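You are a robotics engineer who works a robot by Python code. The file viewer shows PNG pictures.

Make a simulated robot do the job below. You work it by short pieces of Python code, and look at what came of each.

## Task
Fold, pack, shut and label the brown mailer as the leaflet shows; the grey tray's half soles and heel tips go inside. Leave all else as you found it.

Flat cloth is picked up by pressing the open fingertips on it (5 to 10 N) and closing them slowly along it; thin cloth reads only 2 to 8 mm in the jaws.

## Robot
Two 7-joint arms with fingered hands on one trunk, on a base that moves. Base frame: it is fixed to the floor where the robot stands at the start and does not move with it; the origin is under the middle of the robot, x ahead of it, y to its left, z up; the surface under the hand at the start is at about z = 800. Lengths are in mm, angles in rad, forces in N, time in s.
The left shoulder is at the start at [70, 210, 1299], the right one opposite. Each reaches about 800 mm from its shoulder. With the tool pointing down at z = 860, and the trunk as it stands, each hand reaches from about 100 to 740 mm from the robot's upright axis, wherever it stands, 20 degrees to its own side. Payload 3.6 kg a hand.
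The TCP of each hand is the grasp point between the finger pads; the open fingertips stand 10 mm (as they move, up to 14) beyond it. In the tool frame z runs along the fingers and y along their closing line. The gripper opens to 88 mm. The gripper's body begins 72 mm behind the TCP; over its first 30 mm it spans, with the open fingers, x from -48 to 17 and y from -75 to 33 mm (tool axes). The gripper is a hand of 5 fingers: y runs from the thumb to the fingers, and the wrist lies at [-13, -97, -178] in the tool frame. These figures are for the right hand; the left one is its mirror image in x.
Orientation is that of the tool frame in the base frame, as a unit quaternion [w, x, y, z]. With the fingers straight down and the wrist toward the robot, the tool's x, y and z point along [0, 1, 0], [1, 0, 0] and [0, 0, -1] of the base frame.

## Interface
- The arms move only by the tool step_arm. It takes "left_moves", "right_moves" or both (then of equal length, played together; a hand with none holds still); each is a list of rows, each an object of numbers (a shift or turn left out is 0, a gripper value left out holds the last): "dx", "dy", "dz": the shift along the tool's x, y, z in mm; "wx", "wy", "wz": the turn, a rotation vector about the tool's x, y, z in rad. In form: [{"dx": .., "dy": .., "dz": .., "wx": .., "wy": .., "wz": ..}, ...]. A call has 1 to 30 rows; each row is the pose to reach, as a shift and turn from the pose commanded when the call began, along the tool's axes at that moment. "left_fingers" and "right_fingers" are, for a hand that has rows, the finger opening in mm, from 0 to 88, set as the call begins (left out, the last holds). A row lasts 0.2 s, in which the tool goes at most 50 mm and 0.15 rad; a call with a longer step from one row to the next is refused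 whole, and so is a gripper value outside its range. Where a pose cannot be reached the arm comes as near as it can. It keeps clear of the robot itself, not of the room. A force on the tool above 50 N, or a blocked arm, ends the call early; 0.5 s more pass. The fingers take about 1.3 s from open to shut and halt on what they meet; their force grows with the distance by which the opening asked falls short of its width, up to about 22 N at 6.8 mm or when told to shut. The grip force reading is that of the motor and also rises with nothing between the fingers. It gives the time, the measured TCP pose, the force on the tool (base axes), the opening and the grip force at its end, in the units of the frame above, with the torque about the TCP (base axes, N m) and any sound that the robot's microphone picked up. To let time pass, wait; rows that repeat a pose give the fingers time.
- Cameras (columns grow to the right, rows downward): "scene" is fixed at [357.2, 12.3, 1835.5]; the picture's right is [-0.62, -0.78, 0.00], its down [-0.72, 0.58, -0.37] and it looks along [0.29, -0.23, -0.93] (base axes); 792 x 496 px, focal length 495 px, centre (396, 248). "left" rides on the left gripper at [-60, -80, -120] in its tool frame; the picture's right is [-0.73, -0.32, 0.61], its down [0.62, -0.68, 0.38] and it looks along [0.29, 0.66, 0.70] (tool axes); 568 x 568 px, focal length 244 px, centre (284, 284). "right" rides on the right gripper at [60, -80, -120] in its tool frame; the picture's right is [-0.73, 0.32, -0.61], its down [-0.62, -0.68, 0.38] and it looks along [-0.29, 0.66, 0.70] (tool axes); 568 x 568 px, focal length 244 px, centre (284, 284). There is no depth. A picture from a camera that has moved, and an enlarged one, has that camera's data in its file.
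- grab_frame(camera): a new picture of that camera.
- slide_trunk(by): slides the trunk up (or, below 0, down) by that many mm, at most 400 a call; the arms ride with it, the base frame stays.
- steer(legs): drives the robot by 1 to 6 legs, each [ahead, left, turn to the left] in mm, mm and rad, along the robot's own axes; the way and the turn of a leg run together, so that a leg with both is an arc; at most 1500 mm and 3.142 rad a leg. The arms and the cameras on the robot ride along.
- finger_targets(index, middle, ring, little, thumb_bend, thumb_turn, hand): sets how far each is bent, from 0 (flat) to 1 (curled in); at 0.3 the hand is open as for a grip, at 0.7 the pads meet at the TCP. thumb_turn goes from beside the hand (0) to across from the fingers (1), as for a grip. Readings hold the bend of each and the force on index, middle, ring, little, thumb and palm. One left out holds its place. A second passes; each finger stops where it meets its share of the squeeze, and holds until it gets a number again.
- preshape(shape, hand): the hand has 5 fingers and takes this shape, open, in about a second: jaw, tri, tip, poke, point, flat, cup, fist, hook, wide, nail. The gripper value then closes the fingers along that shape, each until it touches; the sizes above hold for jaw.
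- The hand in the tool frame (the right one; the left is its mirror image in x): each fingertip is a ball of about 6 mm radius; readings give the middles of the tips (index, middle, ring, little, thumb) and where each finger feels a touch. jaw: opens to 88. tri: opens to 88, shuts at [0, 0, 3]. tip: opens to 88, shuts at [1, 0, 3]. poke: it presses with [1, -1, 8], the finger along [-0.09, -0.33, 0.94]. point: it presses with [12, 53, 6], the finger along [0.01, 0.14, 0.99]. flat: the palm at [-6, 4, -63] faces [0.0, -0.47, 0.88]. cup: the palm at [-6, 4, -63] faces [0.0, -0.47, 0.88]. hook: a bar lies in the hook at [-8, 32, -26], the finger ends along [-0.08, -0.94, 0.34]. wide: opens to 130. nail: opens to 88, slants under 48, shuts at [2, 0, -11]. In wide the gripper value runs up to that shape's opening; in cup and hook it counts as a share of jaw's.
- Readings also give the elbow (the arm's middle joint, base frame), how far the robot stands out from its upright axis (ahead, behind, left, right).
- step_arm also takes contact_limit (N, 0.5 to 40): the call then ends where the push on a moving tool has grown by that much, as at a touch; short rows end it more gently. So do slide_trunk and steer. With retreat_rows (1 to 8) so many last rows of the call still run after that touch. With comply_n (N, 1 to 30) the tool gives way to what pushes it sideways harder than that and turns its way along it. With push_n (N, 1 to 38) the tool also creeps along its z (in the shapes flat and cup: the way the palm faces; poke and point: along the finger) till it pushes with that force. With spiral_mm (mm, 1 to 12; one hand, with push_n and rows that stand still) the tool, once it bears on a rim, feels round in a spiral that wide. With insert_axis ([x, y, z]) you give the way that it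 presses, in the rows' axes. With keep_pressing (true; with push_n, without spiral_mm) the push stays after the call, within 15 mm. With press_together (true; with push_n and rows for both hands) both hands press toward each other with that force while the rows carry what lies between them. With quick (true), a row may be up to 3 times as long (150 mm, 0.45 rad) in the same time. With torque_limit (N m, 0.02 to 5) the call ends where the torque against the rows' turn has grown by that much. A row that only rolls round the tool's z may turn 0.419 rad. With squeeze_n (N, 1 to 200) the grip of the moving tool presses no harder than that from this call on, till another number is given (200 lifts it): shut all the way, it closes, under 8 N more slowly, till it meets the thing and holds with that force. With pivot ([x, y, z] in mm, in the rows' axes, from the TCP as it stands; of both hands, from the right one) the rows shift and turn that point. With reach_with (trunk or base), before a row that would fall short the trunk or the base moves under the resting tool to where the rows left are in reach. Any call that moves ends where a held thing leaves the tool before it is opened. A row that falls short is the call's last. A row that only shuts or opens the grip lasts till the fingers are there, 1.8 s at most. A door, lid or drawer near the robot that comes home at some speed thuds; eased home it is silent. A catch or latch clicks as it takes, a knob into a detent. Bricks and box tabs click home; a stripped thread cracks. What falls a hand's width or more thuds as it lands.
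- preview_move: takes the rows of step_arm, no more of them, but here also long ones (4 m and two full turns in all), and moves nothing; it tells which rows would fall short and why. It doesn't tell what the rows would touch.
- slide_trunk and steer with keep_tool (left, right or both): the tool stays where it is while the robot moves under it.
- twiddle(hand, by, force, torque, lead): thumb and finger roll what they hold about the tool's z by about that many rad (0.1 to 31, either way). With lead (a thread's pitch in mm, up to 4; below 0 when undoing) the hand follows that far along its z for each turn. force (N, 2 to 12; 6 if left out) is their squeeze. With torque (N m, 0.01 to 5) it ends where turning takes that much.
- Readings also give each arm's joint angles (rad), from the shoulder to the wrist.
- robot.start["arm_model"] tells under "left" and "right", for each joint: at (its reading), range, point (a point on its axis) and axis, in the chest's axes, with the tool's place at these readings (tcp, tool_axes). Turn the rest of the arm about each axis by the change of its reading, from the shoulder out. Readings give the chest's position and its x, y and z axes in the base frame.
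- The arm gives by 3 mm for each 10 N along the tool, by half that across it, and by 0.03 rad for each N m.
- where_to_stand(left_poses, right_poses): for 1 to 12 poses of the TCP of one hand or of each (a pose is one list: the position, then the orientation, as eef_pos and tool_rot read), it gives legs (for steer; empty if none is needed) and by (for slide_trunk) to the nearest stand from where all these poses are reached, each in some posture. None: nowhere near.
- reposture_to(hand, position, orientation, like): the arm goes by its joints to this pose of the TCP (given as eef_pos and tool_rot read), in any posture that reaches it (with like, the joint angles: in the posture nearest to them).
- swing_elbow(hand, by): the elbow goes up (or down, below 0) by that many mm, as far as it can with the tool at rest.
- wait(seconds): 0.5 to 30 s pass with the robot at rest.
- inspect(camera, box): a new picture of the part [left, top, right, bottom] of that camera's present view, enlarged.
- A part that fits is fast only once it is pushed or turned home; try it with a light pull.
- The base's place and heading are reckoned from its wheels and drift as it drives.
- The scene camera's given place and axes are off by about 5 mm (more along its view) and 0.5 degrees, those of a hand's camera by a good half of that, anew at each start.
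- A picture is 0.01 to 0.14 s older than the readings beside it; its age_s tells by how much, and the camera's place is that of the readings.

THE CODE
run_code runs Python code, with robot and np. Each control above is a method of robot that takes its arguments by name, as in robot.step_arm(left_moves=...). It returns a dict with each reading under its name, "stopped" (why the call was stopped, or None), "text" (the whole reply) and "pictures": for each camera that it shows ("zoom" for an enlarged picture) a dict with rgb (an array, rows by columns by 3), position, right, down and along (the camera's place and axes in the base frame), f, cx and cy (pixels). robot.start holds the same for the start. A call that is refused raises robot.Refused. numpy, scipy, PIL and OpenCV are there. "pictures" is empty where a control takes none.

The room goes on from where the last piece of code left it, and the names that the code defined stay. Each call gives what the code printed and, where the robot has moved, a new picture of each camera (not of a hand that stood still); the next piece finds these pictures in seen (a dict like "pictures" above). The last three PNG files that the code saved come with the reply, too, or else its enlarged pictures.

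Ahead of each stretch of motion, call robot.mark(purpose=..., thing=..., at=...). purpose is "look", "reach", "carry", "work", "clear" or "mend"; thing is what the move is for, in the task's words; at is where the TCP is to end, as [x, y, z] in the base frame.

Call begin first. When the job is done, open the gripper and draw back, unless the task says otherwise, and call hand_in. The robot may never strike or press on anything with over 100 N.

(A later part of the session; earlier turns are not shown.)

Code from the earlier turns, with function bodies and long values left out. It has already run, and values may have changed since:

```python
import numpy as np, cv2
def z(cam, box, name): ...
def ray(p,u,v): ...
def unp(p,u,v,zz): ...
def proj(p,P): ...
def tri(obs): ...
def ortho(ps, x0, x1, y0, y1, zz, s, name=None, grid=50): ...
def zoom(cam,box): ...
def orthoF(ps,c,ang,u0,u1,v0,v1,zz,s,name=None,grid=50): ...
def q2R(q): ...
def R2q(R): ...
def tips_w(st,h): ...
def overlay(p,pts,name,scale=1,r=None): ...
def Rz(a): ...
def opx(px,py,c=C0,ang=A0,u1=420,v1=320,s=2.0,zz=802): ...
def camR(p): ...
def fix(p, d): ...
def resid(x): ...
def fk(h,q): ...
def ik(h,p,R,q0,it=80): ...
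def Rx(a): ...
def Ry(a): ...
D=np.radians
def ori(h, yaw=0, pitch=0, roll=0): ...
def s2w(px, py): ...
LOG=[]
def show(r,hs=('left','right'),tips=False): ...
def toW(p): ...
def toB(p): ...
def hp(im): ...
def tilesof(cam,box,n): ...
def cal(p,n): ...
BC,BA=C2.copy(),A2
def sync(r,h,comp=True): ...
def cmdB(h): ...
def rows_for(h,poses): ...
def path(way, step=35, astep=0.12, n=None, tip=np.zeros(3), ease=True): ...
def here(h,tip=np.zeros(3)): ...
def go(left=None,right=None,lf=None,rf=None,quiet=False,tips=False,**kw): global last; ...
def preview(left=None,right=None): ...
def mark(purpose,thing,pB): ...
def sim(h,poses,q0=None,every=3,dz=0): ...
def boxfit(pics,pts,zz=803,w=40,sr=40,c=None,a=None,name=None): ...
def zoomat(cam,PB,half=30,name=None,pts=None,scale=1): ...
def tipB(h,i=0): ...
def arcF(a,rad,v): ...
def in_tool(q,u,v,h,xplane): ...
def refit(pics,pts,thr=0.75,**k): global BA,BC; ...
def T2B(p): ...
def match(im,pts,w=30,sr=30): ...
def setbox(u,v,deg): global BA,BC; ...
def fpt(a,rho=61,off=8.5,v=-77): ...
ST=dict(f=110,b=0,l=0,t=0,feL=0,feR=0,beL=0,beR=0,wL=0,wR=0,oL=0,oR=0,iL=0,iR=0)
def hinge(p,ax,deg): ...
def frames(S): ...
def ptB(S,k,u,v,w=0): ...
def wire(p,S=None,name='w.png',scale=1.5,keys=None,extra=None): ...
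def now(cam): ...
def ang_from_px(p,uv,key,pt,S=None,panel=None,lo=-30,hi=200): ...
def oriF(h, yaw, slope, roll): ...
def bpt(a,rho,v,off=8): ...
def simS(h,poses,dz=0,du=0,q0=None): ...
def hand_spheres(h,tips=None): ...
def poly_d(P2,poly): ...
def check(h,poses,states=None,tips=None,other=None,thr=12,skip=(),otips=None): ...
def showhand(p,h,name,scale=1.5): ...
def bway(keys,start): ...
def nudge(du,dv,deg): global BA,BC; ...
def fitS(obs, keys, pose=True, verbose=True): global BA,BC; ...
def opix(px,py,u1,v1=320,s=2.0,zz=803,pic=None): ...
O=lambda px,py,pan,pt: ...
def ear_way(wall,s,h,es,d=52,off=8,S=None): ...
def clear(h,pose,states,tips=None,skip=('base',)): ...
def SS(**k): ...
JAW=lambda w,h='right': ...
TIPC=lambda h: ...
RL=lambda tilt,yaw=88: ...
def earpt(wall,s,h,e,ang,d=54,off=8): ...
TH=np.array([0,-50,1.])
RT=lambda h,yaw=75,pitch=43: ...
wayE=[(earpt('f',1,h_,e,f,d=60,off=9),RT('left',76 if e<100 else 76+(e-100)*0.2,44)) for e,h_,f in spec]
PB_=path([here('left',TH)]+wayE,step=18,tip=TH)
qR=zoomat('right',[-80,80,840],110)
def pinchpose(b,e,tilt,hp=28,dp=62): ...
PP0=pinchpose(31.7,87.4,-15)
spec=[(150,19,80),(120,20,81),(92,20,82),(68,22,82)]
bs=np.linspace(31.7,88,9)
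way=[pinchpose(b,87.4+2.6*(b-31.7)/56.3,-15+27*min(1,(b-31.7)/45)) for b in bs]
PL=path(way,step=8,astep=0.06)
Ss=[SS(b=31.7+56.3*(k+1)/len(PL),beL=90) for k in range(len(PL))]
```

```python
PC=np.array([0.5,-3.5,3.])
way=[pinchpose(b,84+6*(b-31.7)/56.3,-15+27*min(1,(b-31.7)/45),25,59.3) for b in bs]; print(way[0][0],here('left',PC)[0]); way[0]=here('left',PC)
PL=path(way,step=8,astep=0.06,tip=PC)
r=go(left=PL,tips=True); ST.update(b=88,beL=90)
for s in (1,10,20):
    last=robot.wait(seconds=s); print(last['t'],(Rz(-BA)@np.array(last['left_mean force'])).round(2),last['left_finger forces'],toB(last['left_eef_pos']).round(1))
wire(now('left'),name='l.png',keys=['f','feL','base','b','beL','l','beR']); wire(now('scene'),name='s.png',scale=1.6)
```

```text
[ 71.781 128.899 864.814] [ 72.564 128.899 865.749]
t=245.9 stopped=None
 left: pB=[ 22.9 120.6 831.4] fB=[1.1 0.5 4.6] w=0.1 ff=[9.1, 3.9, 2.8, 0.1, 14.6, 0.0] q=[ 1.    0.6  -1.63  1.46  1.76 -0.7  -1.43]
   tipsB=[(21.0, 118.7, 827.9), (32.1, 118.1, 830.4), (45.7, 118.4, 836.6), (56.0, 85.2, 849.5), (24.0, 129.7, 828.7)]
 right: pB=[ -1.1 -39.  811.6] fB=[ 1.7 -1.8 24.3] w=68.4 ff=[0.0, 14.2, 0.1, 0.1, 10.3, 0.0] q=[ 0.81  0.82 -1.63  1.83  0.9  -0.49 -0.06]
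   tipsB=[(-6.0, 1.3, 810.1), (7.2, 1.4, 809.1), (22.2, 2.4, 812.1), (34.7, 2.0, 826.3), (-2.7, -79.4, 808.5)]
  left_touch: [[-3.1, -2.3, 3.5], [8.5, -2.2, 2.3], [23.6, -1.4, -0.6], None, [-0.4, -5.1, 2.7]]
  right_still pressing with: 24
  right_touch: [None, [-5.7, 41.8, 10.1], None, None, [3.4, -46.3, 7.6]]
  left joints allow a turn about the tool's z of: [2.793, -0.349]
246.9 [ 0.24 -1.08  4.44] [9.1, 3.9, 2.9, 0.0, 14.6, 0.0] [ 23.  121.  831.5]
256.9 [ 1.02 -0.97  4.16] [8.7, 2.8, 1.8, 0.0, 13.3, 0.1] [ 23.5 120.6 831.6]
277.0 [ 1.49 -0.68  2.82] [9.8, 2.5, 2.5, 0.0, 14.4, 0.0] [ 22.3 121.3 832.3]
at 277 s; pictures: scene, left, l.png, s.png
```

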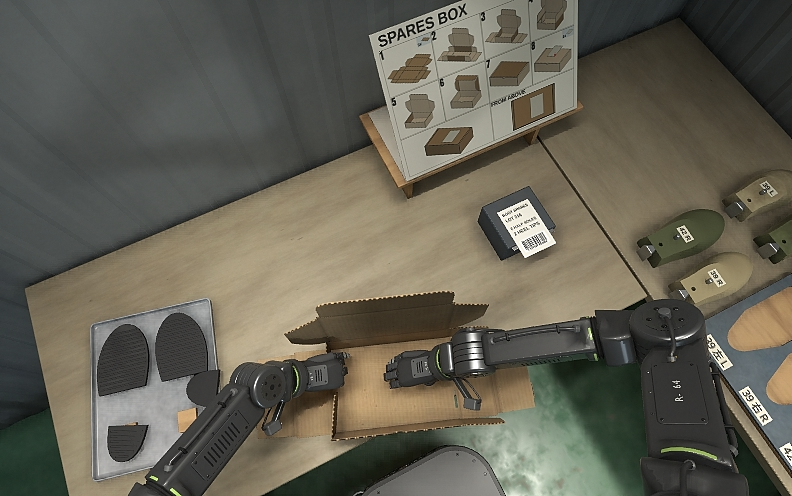

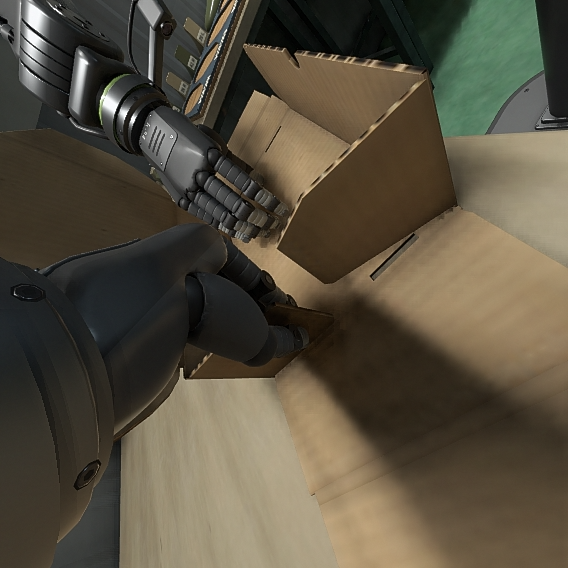

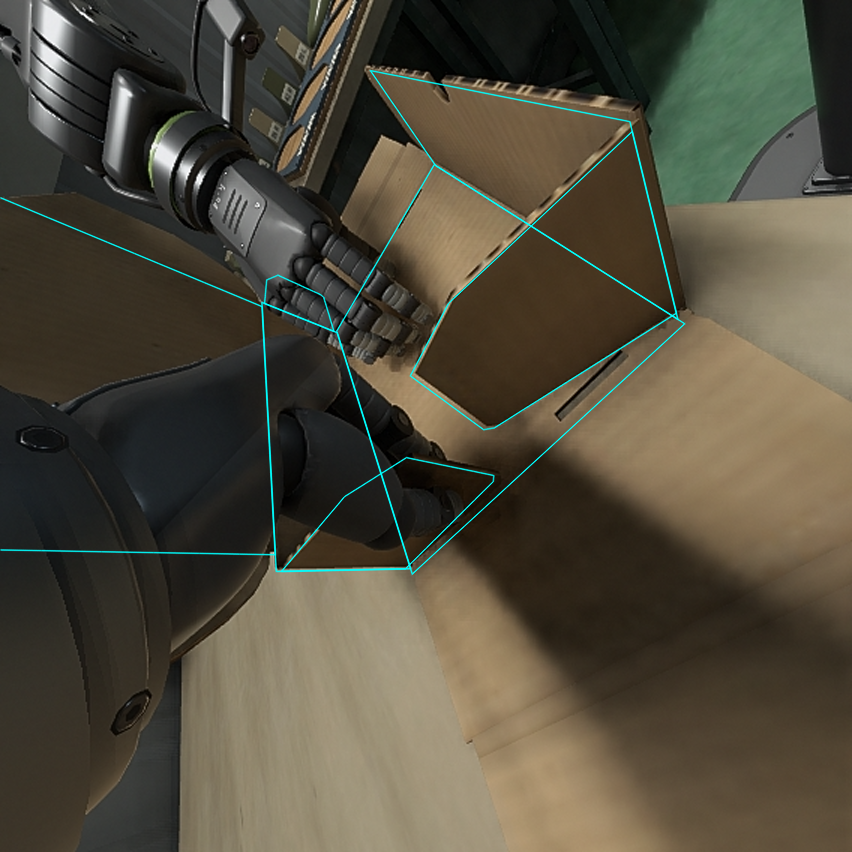

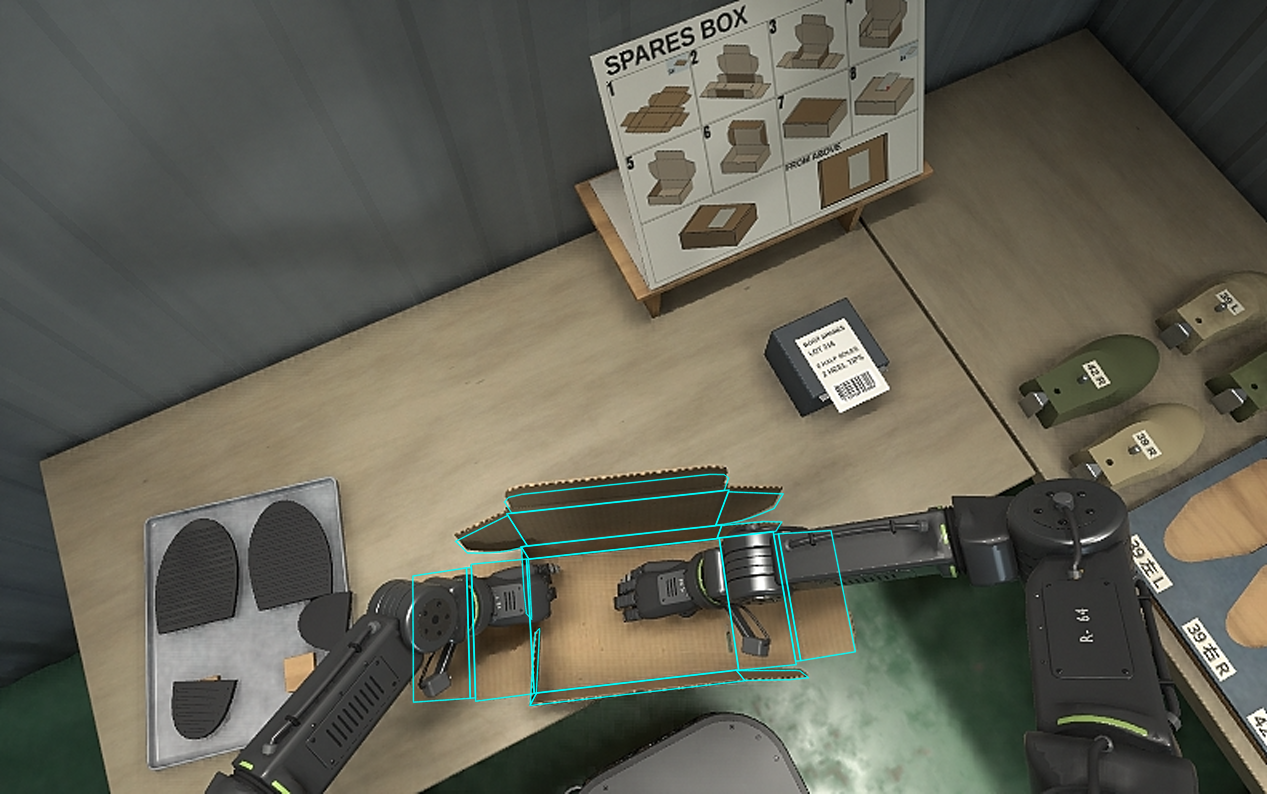

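```python
import time
def wallM():
    F=Rz(-BA)@np.array(last['left_mean force']); T=Rz(-BA)@np.array(last['left_ft_torque']); p=toB(last['left_eef_pos'])-[81.5,0,801.5]
    return F.round(2),round(np.cross(p/1000,F)[1],3),T.round(2)
for s in (20,30,30):
    t0=time.time(); last=robot.wait(seconds=s); print(last['t'],wallM(),last['left_finger forces'],toB(last['left_eef_pos']).round(1),round(time.time()-t0))
wire(now('scene'),name='s.png',scale=1.6)
```

```text
297.0 (array([ 1.  , -0.41,  2.79]), np.float64(0.196), array([ 0.04, -0.02,  0.  ])) [10.9, 1.6, 1.0, 0.0, 13.7, 0.0] [ 22.2 121.5 832.3] 28
327.0 (array([ 0.86, -0.19,  2.95]), np.float64(0.202), array([ 0.01, -0.04,  0.01])) [9.7, 2.2, 1.7, 0.0, 13.3, 0.1] [ 22.2 121.5 832.3] 47
357.0 (array([ 1.03, -0.3 ,  2.8 ]), np.float64(0.198), array([ 0.02,  0.04, -0.09])) [8.9, 1.9, 2.6, 0.0, 12.6, 0.0] [ 22.2 121.2 832. ] 56
at 357 s; pictures: scene, s.png
```

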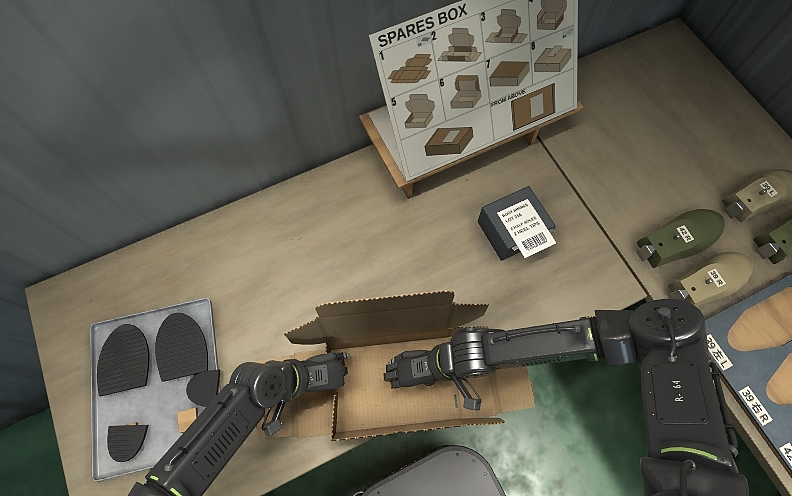

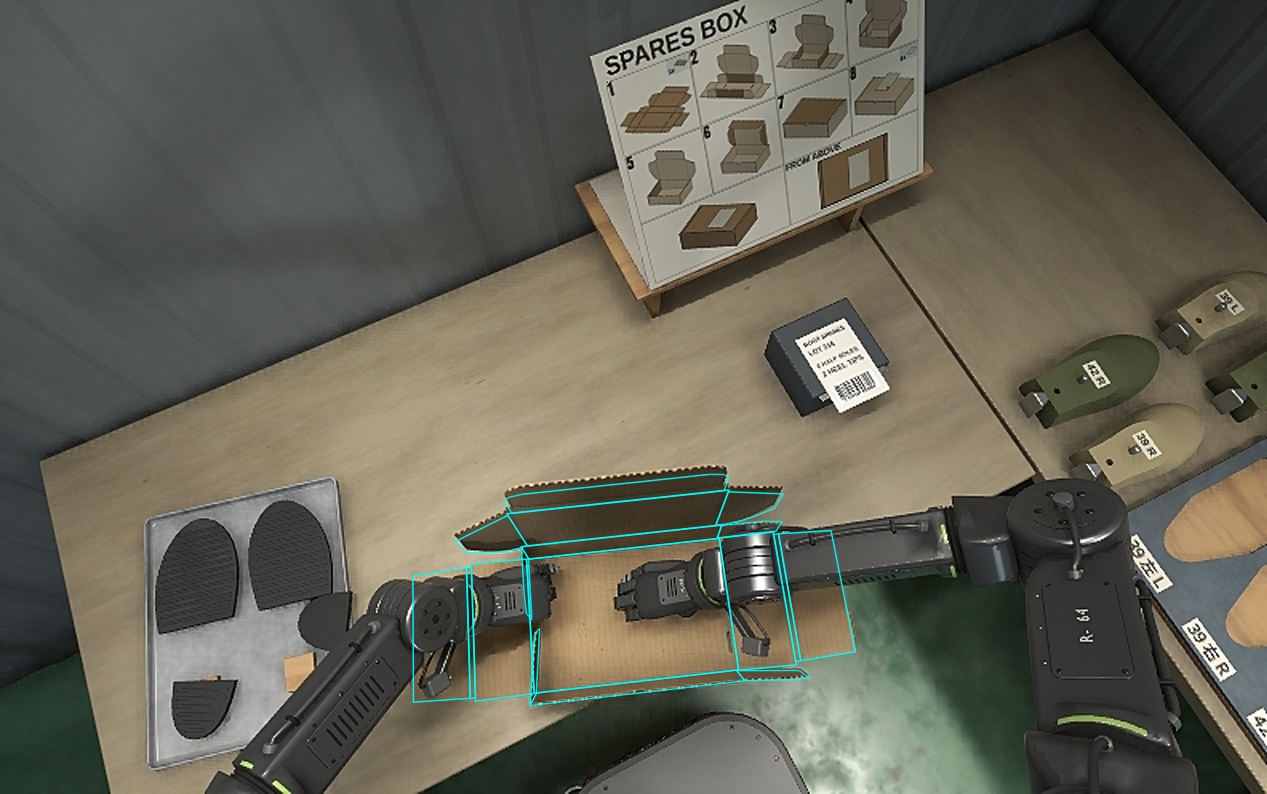

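```python
print(here('left',PC)[0], (tipB('left',0)+tipB('left',4))/2)
pc0,R0_=here('left',PC)
R1=Ry(-D(2))@ori('left',90,0,0)
way=[(pc0,R0_),(np.array([21.5,122.7,820.]),Ry(-D(7))@ori('left',90,0,0)),(np.array([21.5,122.7,809.5]),R1)]
PL=path(way,step=4,astep=0.04,tip=PC)
check('left',PL,skip=('beL',),states=SS(b=92),otips=JAW(70),thr=20)
mark('work','back left ear of the mailer (hold wall and box)',PL[-1][0])
r=go(left=PL,lf=0,squeeze_n=7,tips=True)
wire(now('left'),SS(b=92),name='l.png',keys=['f','feL','base','b','beL','l','beR'])
```

```text
[ 23.109 122.7   828.554] [ 19.708 125.659 828.781]
left 7 rows: {'table': (3.1, 6, 'index tip'), 'base': (0.1, 6, 'index tip'), 'b': (7.8, 6, 'little'), 'l': (7.6, 6, 'little'), 'feL': (14.3, 1, 'index'), 'wL': (-9.7, 6, 'flange'), 'oL': (0.1, 6, 'thumb tip')}
t=359.0 stopped=None
 left: pB=[ 20.5 120.5 815.4] fB=[-1.   1.7  9.5] w=0.1 ff=[5.4, 0.6, 1.1, 0.0, 8.8, 0.1] q=[ 1.    0.48 -1.62  1.26  1.87 -0.88 -1.46]
   tipsB=[(15.5, 121.6, 813.4), (29.2, 119.0, 813.4), (44.0, 118.3, 816.1), (56.3, 85.0, 827.0), (20.4, 131.4, 812.5)]
 right: pB=[ -1.6 -39.  811.1] fB=[-0.7 -2.4 22.7] w=68.2 ff=[5.9, 7.0, 0.1, 0.0, 10.8, 0.0] q=[ 0.82  0.81 -1.63  1.82  0.91 -0.49 -0.06]
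   tipsB=[(-6.6, -1.0, 807.1), (8.2, 0.8, 808.5), (21.7, 2.3, 811.4), (34.2, 2.0, 825.6), (-1.5, -81.8, 808.5)]
  left_touch: [[-4.4, -4.5, 2.5], [8.6, -3.6, 2.1], [23.0, -2.9, 0.0], None, [-0.7, -7.4, 2.9]]
  right_still pressing with: 24
  right_touch: [[8.7, 41.8, 9.2], [-8.3, 40.8, 9.1], None, None, [2.7, -48.2, 8.8]]
  left joints allow a turn about the tool's z of: [1.92, -0.524]
at 359 s; pictures: scene, left, l.png
```

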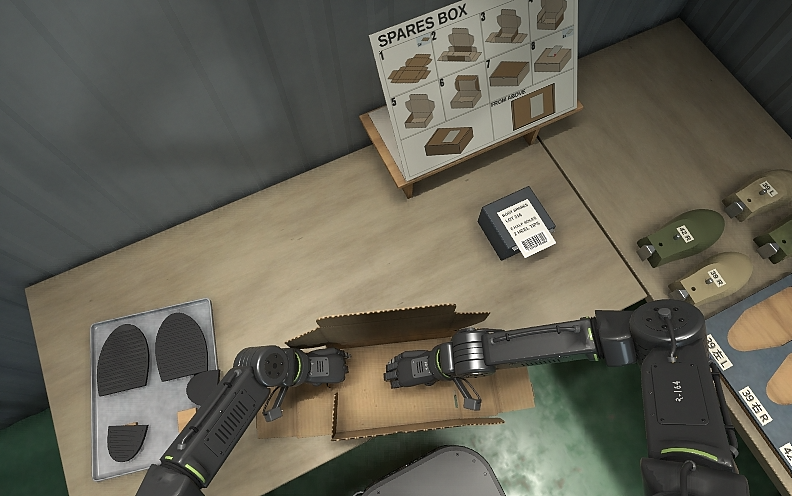

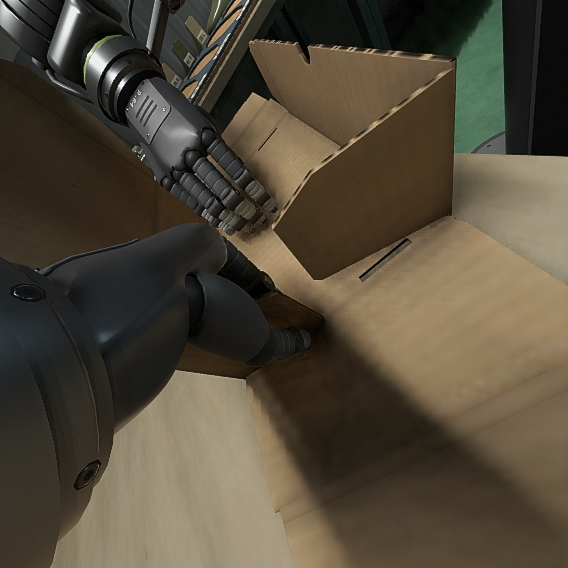

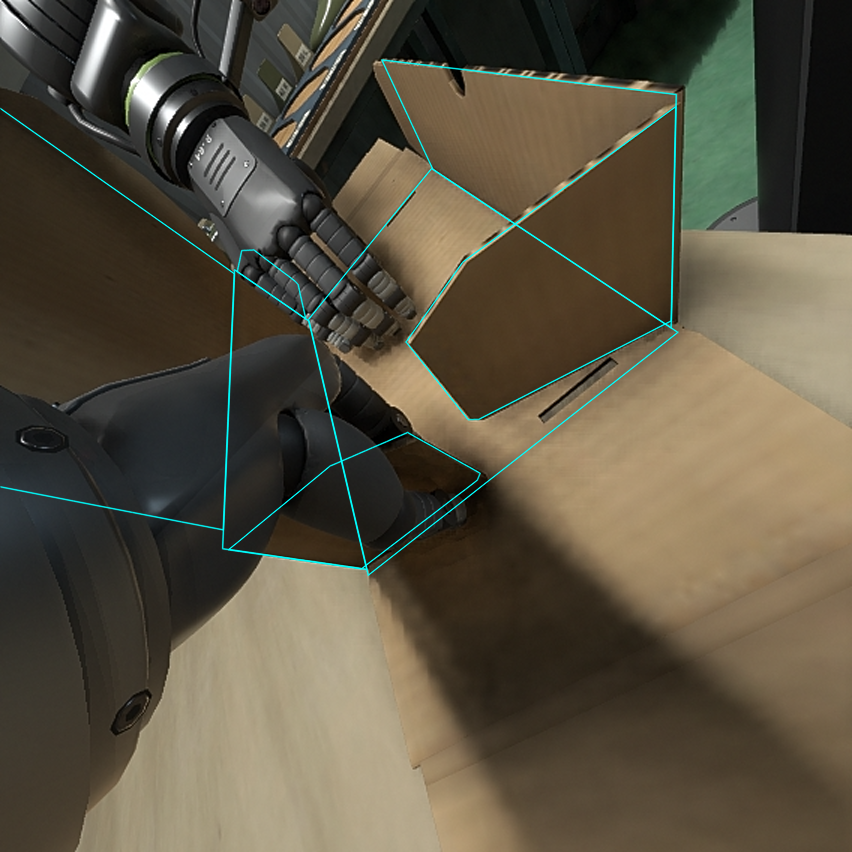

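```python
PC=np.array([-2,-6,3.])
pc0,R0_=here('left',PC); print(pc0)
R2=Ry(-D(6))@ori('left',90,0,0)
pc1=np.array([19.5,123.5,817.0])
r=go(left=[cmdB('left')],lf=0,squeeze_n=20,quiet=True)
r=go(left=path([(pc0,R0_),(pc1,R2)],n=3,tip=PC,ease=False),tips=True)
last=robot.finger_targets(hand='left',middle=0.31,ring=0.31,little=0.35); LOG.append(last['text']); show(last,tips=True); print(last['left_fingertips'],last['left_bend'])
wire(now('scene'),SS(b=87),name='s.png',scale=1.6)
```

```text
[ 19.002 125.2   809.413]
t=361.0 stopped=None
 left: pB=[ 22.2 118.7 818.9] fB=[3.4 0.1 0. ] w=0.1 ff=[13.9, 2.5, 1.4, 0.0, 18.2, 0.0] q=[ 0.99  0.53 -1.62  1.34  1.83 -0.81 -1.44]
   tipsB=[(18.0, 118.7, 815.1), (32.5, 118.1, 817.7), (43.8, 117.9, 821.4), (57.3, 83.4, 832.9), (21.7, 128.6, 815.8)]
 right: pB=[ -1.4 -39.  811.3] fB=[ 0.2 -1.3 22.9] w=71.2 ff=[4.9, 8.1, 0.0, 0.1, 11.0, 0.0] q=[ 0.82  0.81 -1.63  1.83  0.9  -0.5  -0.06]
   tipsB=[(-6.4, -1.0, 807.3), (8.4, 0.8, 808.7), (21.9, 2.3, 811.5), (34.4, 2.0, 825.7), (-1.3, -81.0, 807.1)]
  left_touch: [[-4.8, -2.5, 3.1], [10.5, -3.0, 1.9], [21.8, -2.8, -0.1], None, [-1.0, -6.9, 2.8]]
  right_still pressing with: 24
  right_touch: [[8.7, 42.6, 9.3], [-8.2, 41.3, 9.3], None, None, [2.7, -48.4, 7.5]]
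  left joints allow a turn about the tool's z of: [2.269, -0.524]
t=362.2 stopped=None
 left: pB=[ 22.2 119.  819.1] fB=[3.5 0.4 0.9] w=0.1 ff=[15.1, 0.0, 0.1, 0.1, 16.7, 0.0] q=[ 0.99  0.53 -1.62  1.34  1.82 -0.81 -1.44]
   tipsB=[(17.9, 119.0, 815.3), (35.1, 86.9, 811.8), (44.5, 82.2, 816.5), (55.8, 77.8, 835.2), (21.3, 128.6, 815.4)]
 right: pB=[ -1.5 -39.  811.1] fB=[ 0.1 -1.3 24.2] w=68.6 ff=[7.2, 7.0, 0.0, 0.0, 9.3, 0.0] q=[ 0.82  0.82 -1.63  1.83  0.9  -0.49 -0.06]
   tipsB=[(-6.5, -1.1, 807.1), (8.3, 0.8, 808.5), (21.8, 2.3, 811.3), (34.3, 2.0, 825.5), (-1.1, -81.9, 808.6)]
  left_mean force: [3.03, -0.69, 0.88]
  left_touch: [[-5.3, -1.7, 2.6], None, None, None, [-0.8, -5.4, 2.0]]
  right_mean force: [-0.86, -1.33, 23.91]
  right_still pressing with: 24
  right_touch: [[7.9, 41.7, 9.5], [-8.4, 40.0, 9.5], None, None, [2.8, -48.6, 7.1]]
[[-4.6, 0.0, 3.3], [12.1, 32.2, 8.6], [21.9, 36.9, 4.9], [35.0, 41.3, -12.5], [-1.2, -9.6, 3.6]] [0.71, 0.44, 0.4, 0.38, 0.68, 1.0]
at 362 s; pictures: scene, left, s.png
```

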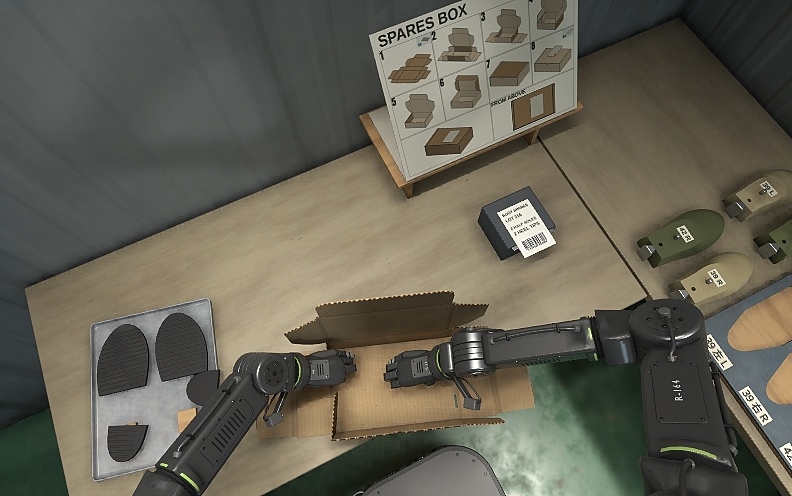

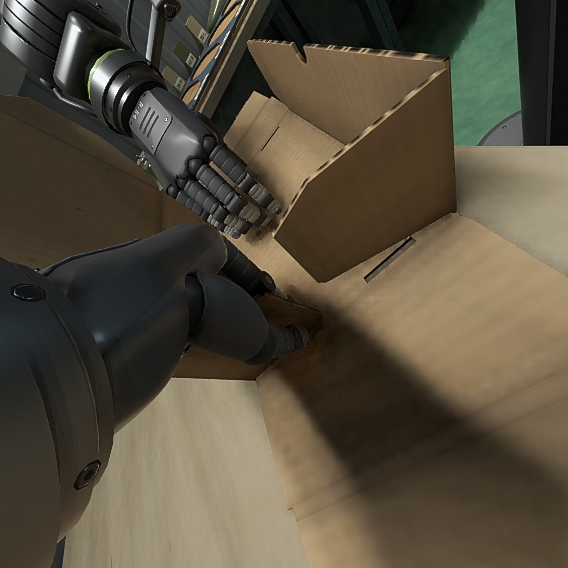

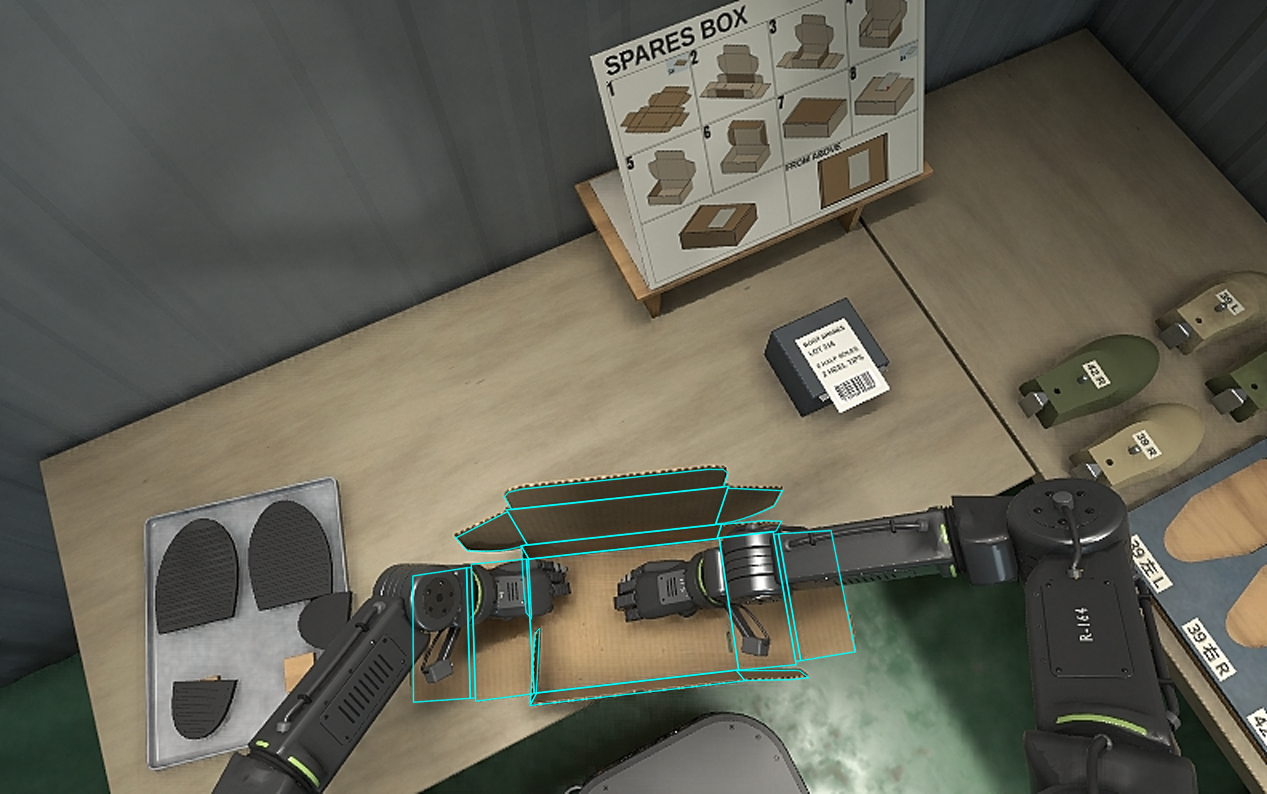

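```python
ST.update(b=87)
pc0,R0_=here('left',PC)
R3=Ry(-D(6))@ori('left',90,-11.5,0)
PL=path([(pc0,R0_),(pc0+[0,0,-0.5],Ry(-D(6))@ori('left',90,-8,0)),(pc0+[0,0,-4],R3)],n=5,tip=PC,ease=False)
check('left',PL,skip=('beL','base','oL'),otips=JAW(70),thr=20)
r=go(left=PL+[PL[-1]]*2,tips=True); print(last['left_fingertips'],last['left_bend'])
wire(now('scene'),SS(b=87),name='s.png',scale=1.6)
```

```text
left 5 rows: {'table': (-4.9, 4, 'middle tip'), 'b': (18.1, 4, 'little'), 'l': (17.8, 4, 'little'), 'feL': (15.7, 4, 'palm'), 'wL': (8.0, 4, 'wrist')}
t=363.7 stopped=None
 left: pB=[ 22.2 119.  819.8] fB=[-3.5  4.4 11.7] w=0.1 ff=[15.8, 9.8, 0.1, 0.0, 16.8, 0.1] q=[ 1.11  0.48 -1.78  1.43  1.57 -0.76 -1.11]
   tipsB=[(17.4, 118.2, 816.1), (36.9, 85.7, 809.7), (47.2, 72.8, 809.7), (57.1, 73.7, 828.4), (21.2, 129.2, 818.0)]
 right: pB=[ -0.7 -39.2 811.4] fB=[ 0.9 -3.  23.5] w=68.1 ff=[7.5, 7.0, 0.0, 0.0, 8.7, 0.0] q=[ 0.82  0.82 -1.63  1.83  0.91 -0.49 -0.06]
   tipsB=[(-5.7, -1.2, 807.5), (10.0, 0.8, 809.3), (22.6, 2.2, 811.8), (35.1, 1.8, 826.0), (0.3, -82.1, 809.5)]
  left_mean force: [0.79, 3.99, 12.34]
  left_touch: [[-5.0, -2.3, 3.9], [10.3, 35.3, 10.6], None, None, [-1.3, -4.3, 1.7]]
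  right_mean force: [-0.24, -2.49, 23.01]
  right_still pressing with: 24
  right_touch: [[7.6, 42.1, 8.9], [-8.0, 40.7, 9.4], None, None, [1.6, -48.3, 7.8]]
  left joints allow a turn about the tool's z of: [1.92, -2.443]
[[-5.1, 1.5, 2.9], [13.6, 34.9, 5.1], [23.9, 47.8, 3.8], [35.9, 43.5, -13.2], [-1.2, -9.6, 3.6]] [0.7, 0.43, 0.31, 0.37, 0.68, 1.0]
at 364 s; pictures: scene, left, s.png
```

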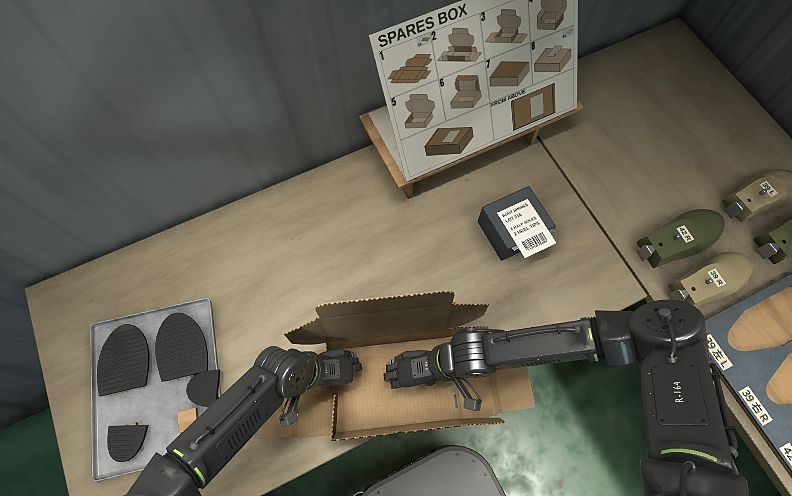

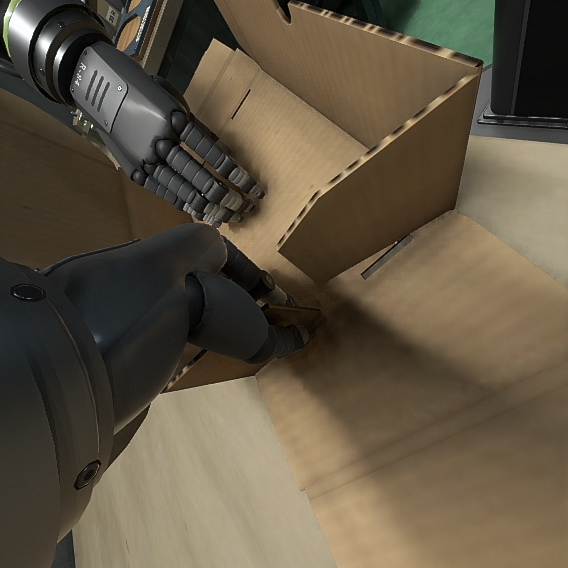

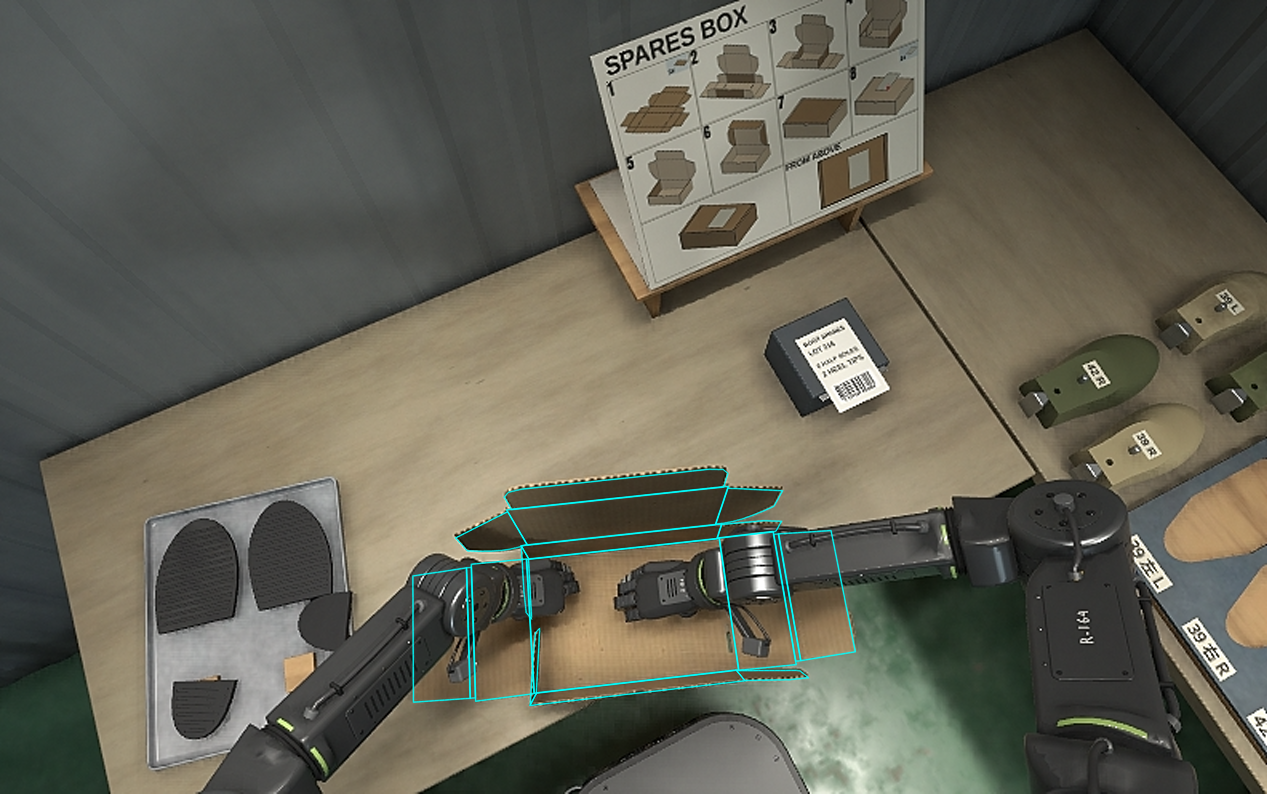

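```python
ST.update(b=86.8)
IR=np.array([5,41,3.])   # right index tip at opening 70
sync(last,'right'); pR0,RR0=cmdB('right')
RB=lambda yaw=5,pitch=-8: ori('right',yaw,pitch,0)
wayA=[(pR0+RR0@IR,RR0),(pR0+RR0@IR+[0,-6,22],RR0),(np.array([25,-130,850.]),ori('right',50,0,0)),(np.array([62,-212,845.]),RB(15,-4)),(np.array([96,-216,840.]),RB()),(earpt('b',-1,36,-8,86.8,d=57,off=8),RB())]
PA=path(wayA,step=32,tip=IR)
check('right',PA,thr=12,skip=('base',)); q=sim('right',PA)
es=[20,50,80,110,135,155,168]
wayE=[wayA[-1]]+[(earpt('b',-1,34,e,86.8,d=55,off=8),RB(5,-8)) for e in es]
PE=path(wayE,step=18,tip=IR)
check('right',PE,thr=15,skip=('beR',)); sim('right',PE,q0=q); preview(right=PA+PE)
print([w[0].round() for w in wayE])
```

```text
right 18 rows: {'beR': (4.7, 16, 'index tip'), 'wR': (8.2, 17, 'palm')}
0 [ 0.75  0.85 -1.49  1.88  0.96 -0.58 -0.14] 0.0 0.0 elb [ -34. -410. 1121.] wr [  11. -144. 1008.]
3 [ 0.46  0.96 -1.21  2.05  0.67 -0.68  0.16] 0.0 0.0 elb [ -79. -453. 1111.] wr [ -17. -181. 1022.]
6 [ 0.21  1.11 -1.01  2.17  0.4  -0.7   0.55] 0.0 0.0 elb [-116. -496. 1132.] wr [ -41. -232. 1030.]
9 [ 0.03  1.2  -0.89  2.23  0.17 -0.79  0.97] 0.0 0.0 elb [-135. -517. 1151.] wr [ -58. -260. 1033.]
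12 [-0.    1.22 -0.86  2.24  0.11 -0.95  1.27] 0.0 0.0 elb [-138. -521. 1158.] wr [ -59. -268. 1035.]
15 [ 0.2   1.14 -0.93  2.13  0.29 -1.13  1.37] 0.0 0.0 elb [-115. -500. 1140.] wr [ -14. -244. 1038.]
17 [ 0.38  1.04 -1.1   2.09  0.29 -1.22  1.42] 0.0 0.0 elb [ -91. -472. 1123.] wr [ -10. -205. 1035.]
right 12 rows: {'b': (-2.7, 11, 'middle'), 'l': (-2.5, 11, 'middle'), 'wR': (7.3, 11, 'little')}
0 [ 0.41  1.05 -1.16  2.12  0.26 -1.22  1.47] 0.0 0.0 elb [ -88. -474. 1128.] wr [ -21. -205. 1034.]
3 [ 0.43  1.04 -1.28  2.21  0.18 -1.31  1.58] 0.0 0.0 elb [ -88. -471. 1124.] wr [ -61. -193. 1036.]
6 [ 0.78  0.91 -1.69  2.21  0.21 -1.41  1.82] 0.0 0.0 elb [ -37. -425. 1131.] wr [ -80. -151. 1037.]
9 [ 0.97  0.76 -1.84  2.11  0.32 -1.41  1.91] 0.0 0.0 elb [  -2. -376. 1141.] wr [ -65. -110. 1036.]
11 [ 0.96  0.73 -1.78  2.04  0.36 -1.39  1.85] 0.0 0.0 elb [  -1. -368. 1138.] wr [ -45.  -98. 1035.]
every row is in reach
right fingertips at the last pose, as now bent (base frame): [[472.0, -139.0, 827.0], [467.0, -153.0, 828.0], [463.0, -166.0, 831.0], [458.0, -178.0, 844.0], [398.0, -108.0, 841.0]]
[array([  99., -178.,  837.]), array([  72., -177.,  836.]), array([  46., -164.,  838.]), array([  31., -140.,  838.]), array([  29., -111.,  838.]), array([ 39., -89., 838.]), array([ 53., -76., 837.]), array([ 64., -71., 837.])]
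at 364 s; pictures: scene
```

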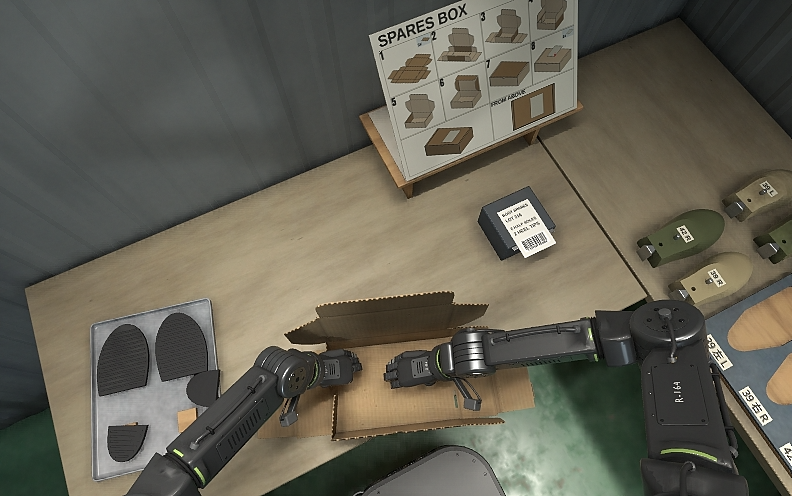

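```python
pc0,R0_=here('left',PC)
R4=Ry(-D(6))@ori('left',90,-14,0)
PLh=path([(pc0,R0_),(pc0+[0,0,-2.0],R4)],n=2,tip=PC,ease=False)
mark('reach','back right ear of the mailer',PA[-1][0])
PA2=[cmdB('right')]+PA
r=go(left=PLh,right=PA2,tips=True); print(cmdB('right')[0].round(1))
wire(now('scene'),name='s.png',scale=1.6); wire(now('right'),name='r.png')
```

```text
t=364.9 stopped=stopped in row 4 (right hand): the held thing left the tool; the commanded pose is now the measured one
 left: pB=[ 25.2 117.8 819.6] fB=[-0.4  0.9  7.2] w=0.1 ff=[15.5, 4.3, 0.0, 0.0, 16.1, 0.0] q=[ 1.12  0.48 -1.79  1.46  1.52 -0.76 -1.03]
   tipsB=[(18.9, 116.5, 816.0), (37.5, 76.0, 808.0), (47.9, 71.9, 810.4), (60.8, 72.7, 827.2), (23.4, 126.2, 819.9)]
 right: pB=[ -2.7 -49.6 823.6] fB=[ 0.6 -0.1  0.4] w=70.5 ff=[0.0, 0.0, 0.0, 0.1, 0.0, 0.0] q=[ 0.81  0.86 -1.61  1.9   0.87 -0.54 -0.01]
   tipsB=[(-7.1, -8.3, 819.7), (7.3, -8.9, 819.6), (21.6, -8.8, 823.4), (34.1, -9.3, 837.6), (-3.3, -91.9, 821.8)]
  left_touch: [[-6.0, -1.1, 4.0], [8.8, 45.4, 8.3], None, None, [-2.1, -5.2, 2.8]]
  left joints allow a turn about the tool's z of: [1.92, -2.443]
  right joints allow a turn about the tool's z of: [1.745, -3.491]
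  stopped in row 4 (right hand): the held thing left the tool; the commanded pose is now the measured one
[ -2.7 -49.6 823.6]
at 366 s; pictures: scene, right, left, s.png, r.png
```

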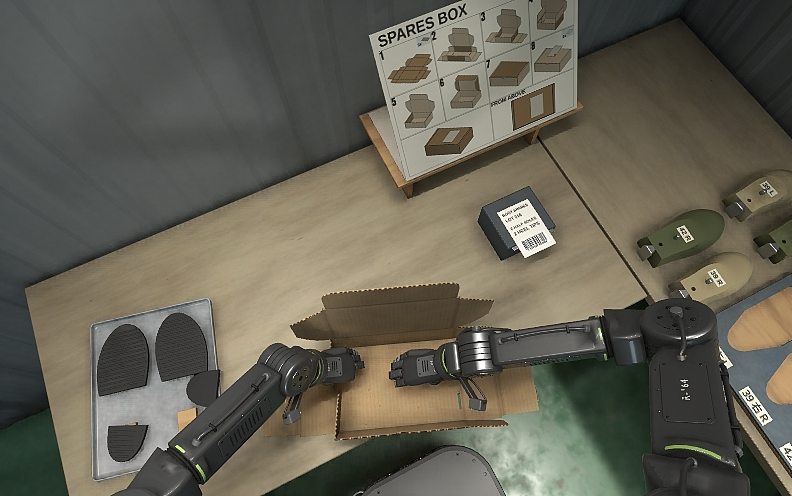

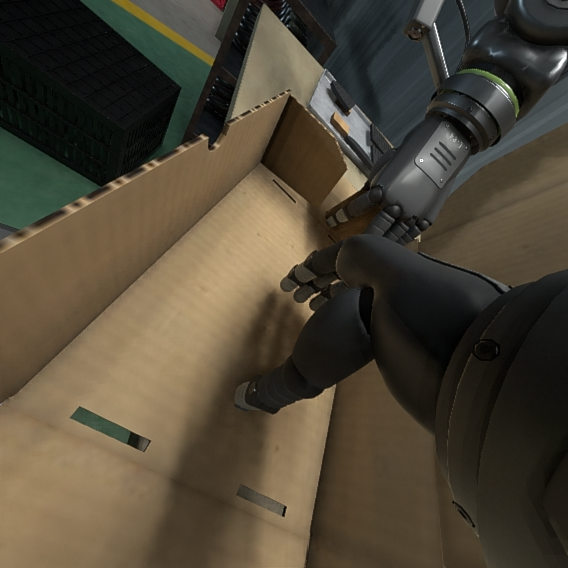

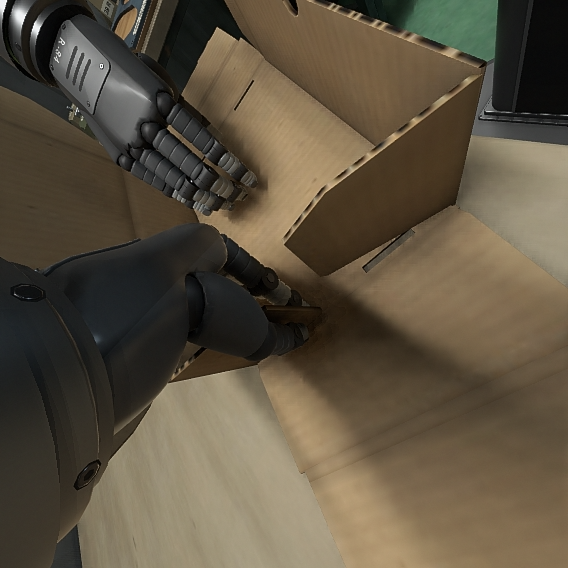

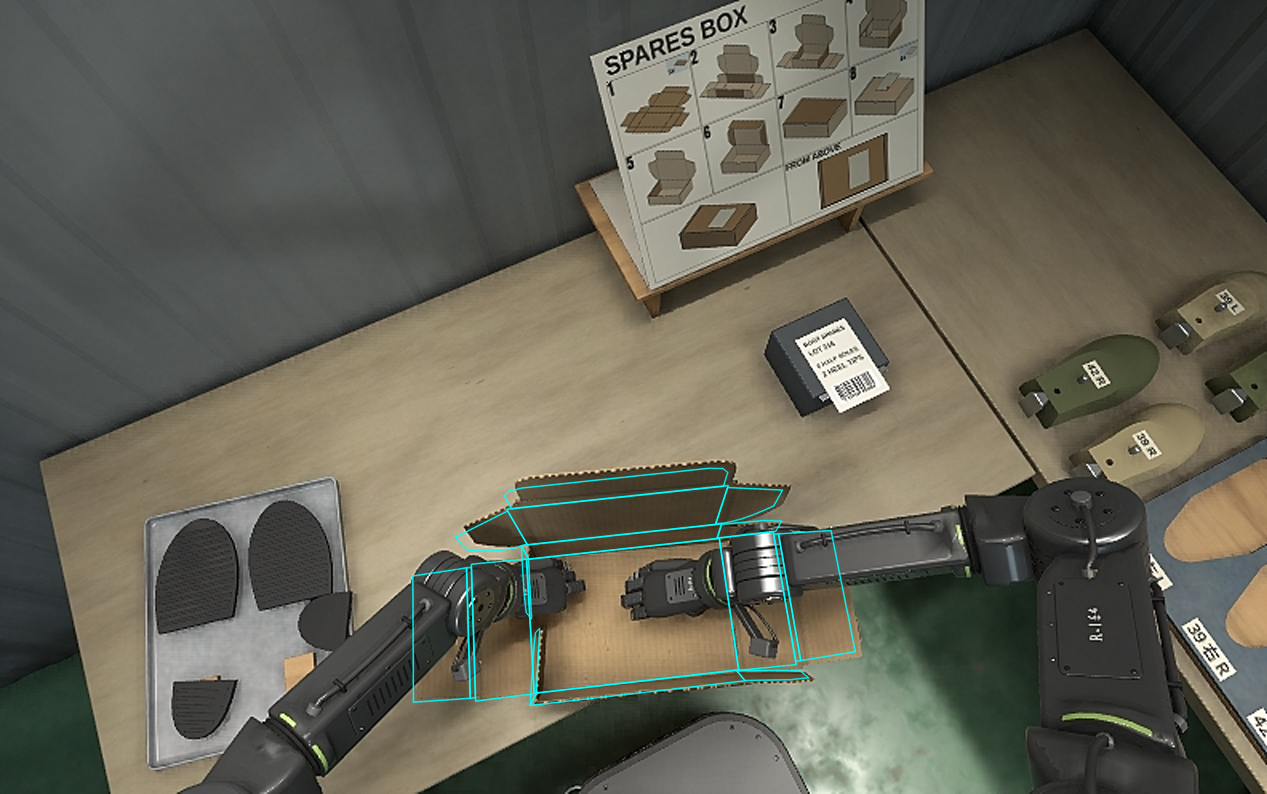

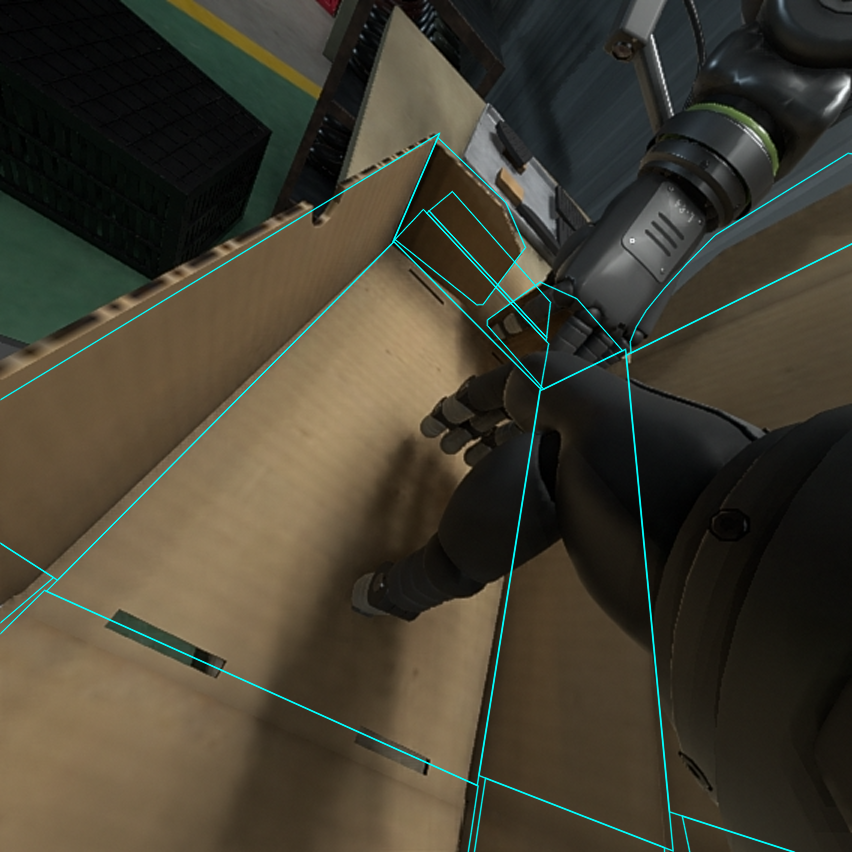

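```python
last=robot.wait(seconds=0.5); show(last,tips=True); print(cmdB('left')[0].round(1))
sc=tilesof('scene',[240,270,550,470],(2,1))
orthoF(sc,BC,BA,-150,150,-320,320,803,2.0,'o.png')
```

```text
t=366.4 stopped=None
 left: pB=[ 25.4 115.9 823.5] fB=[ 3.1  0.2 10.4] w=0.1 ff=[14.2, 10.0, 0.1, 0.1, 16.0, 0.1] q=[ 1.12  0.48 -1.79  1.46  1.53 -0.76 -1.04]
   tipsB=[(15.7, 113.6, 817.3), (41.3, 75.1, 810.4), (50.4, 72.2, 815.3), (60.7, 70.7, 831.5), (23.2, 122.9, 822.8)]
 right: pB=[ -3.8 -49.6 822.7] fB=[-0.3  0.7 -0.1] w=70.6 ff=[0.0, 0.1, 0.1, 0.0, 0.0, 0.0] q=[ 0.81  0.86 -1.61  1.9   0.86 -0.54 -0.01]
   tipsB=[(-8.2, -8.3, 818.8), (6.2, -8.9, 818.7), (20.5, -8.8, 822.5), (33.0, -9.3, 836.7), (-4.4, -91.8, 820.9)]
  left_mean force: [2.69, -1.88, 10.21]
  left_touch: [[-10.0, 0.4, 3.9], [11.7, 45.8, 10.8], None, None, [-1.6, -3.0, 1.8]]
  right_mean force: [-0.25, 0.41, -0.01]
[ 25.2 117.8 819.6]
at 366 s; pictures: scene, o.png
```

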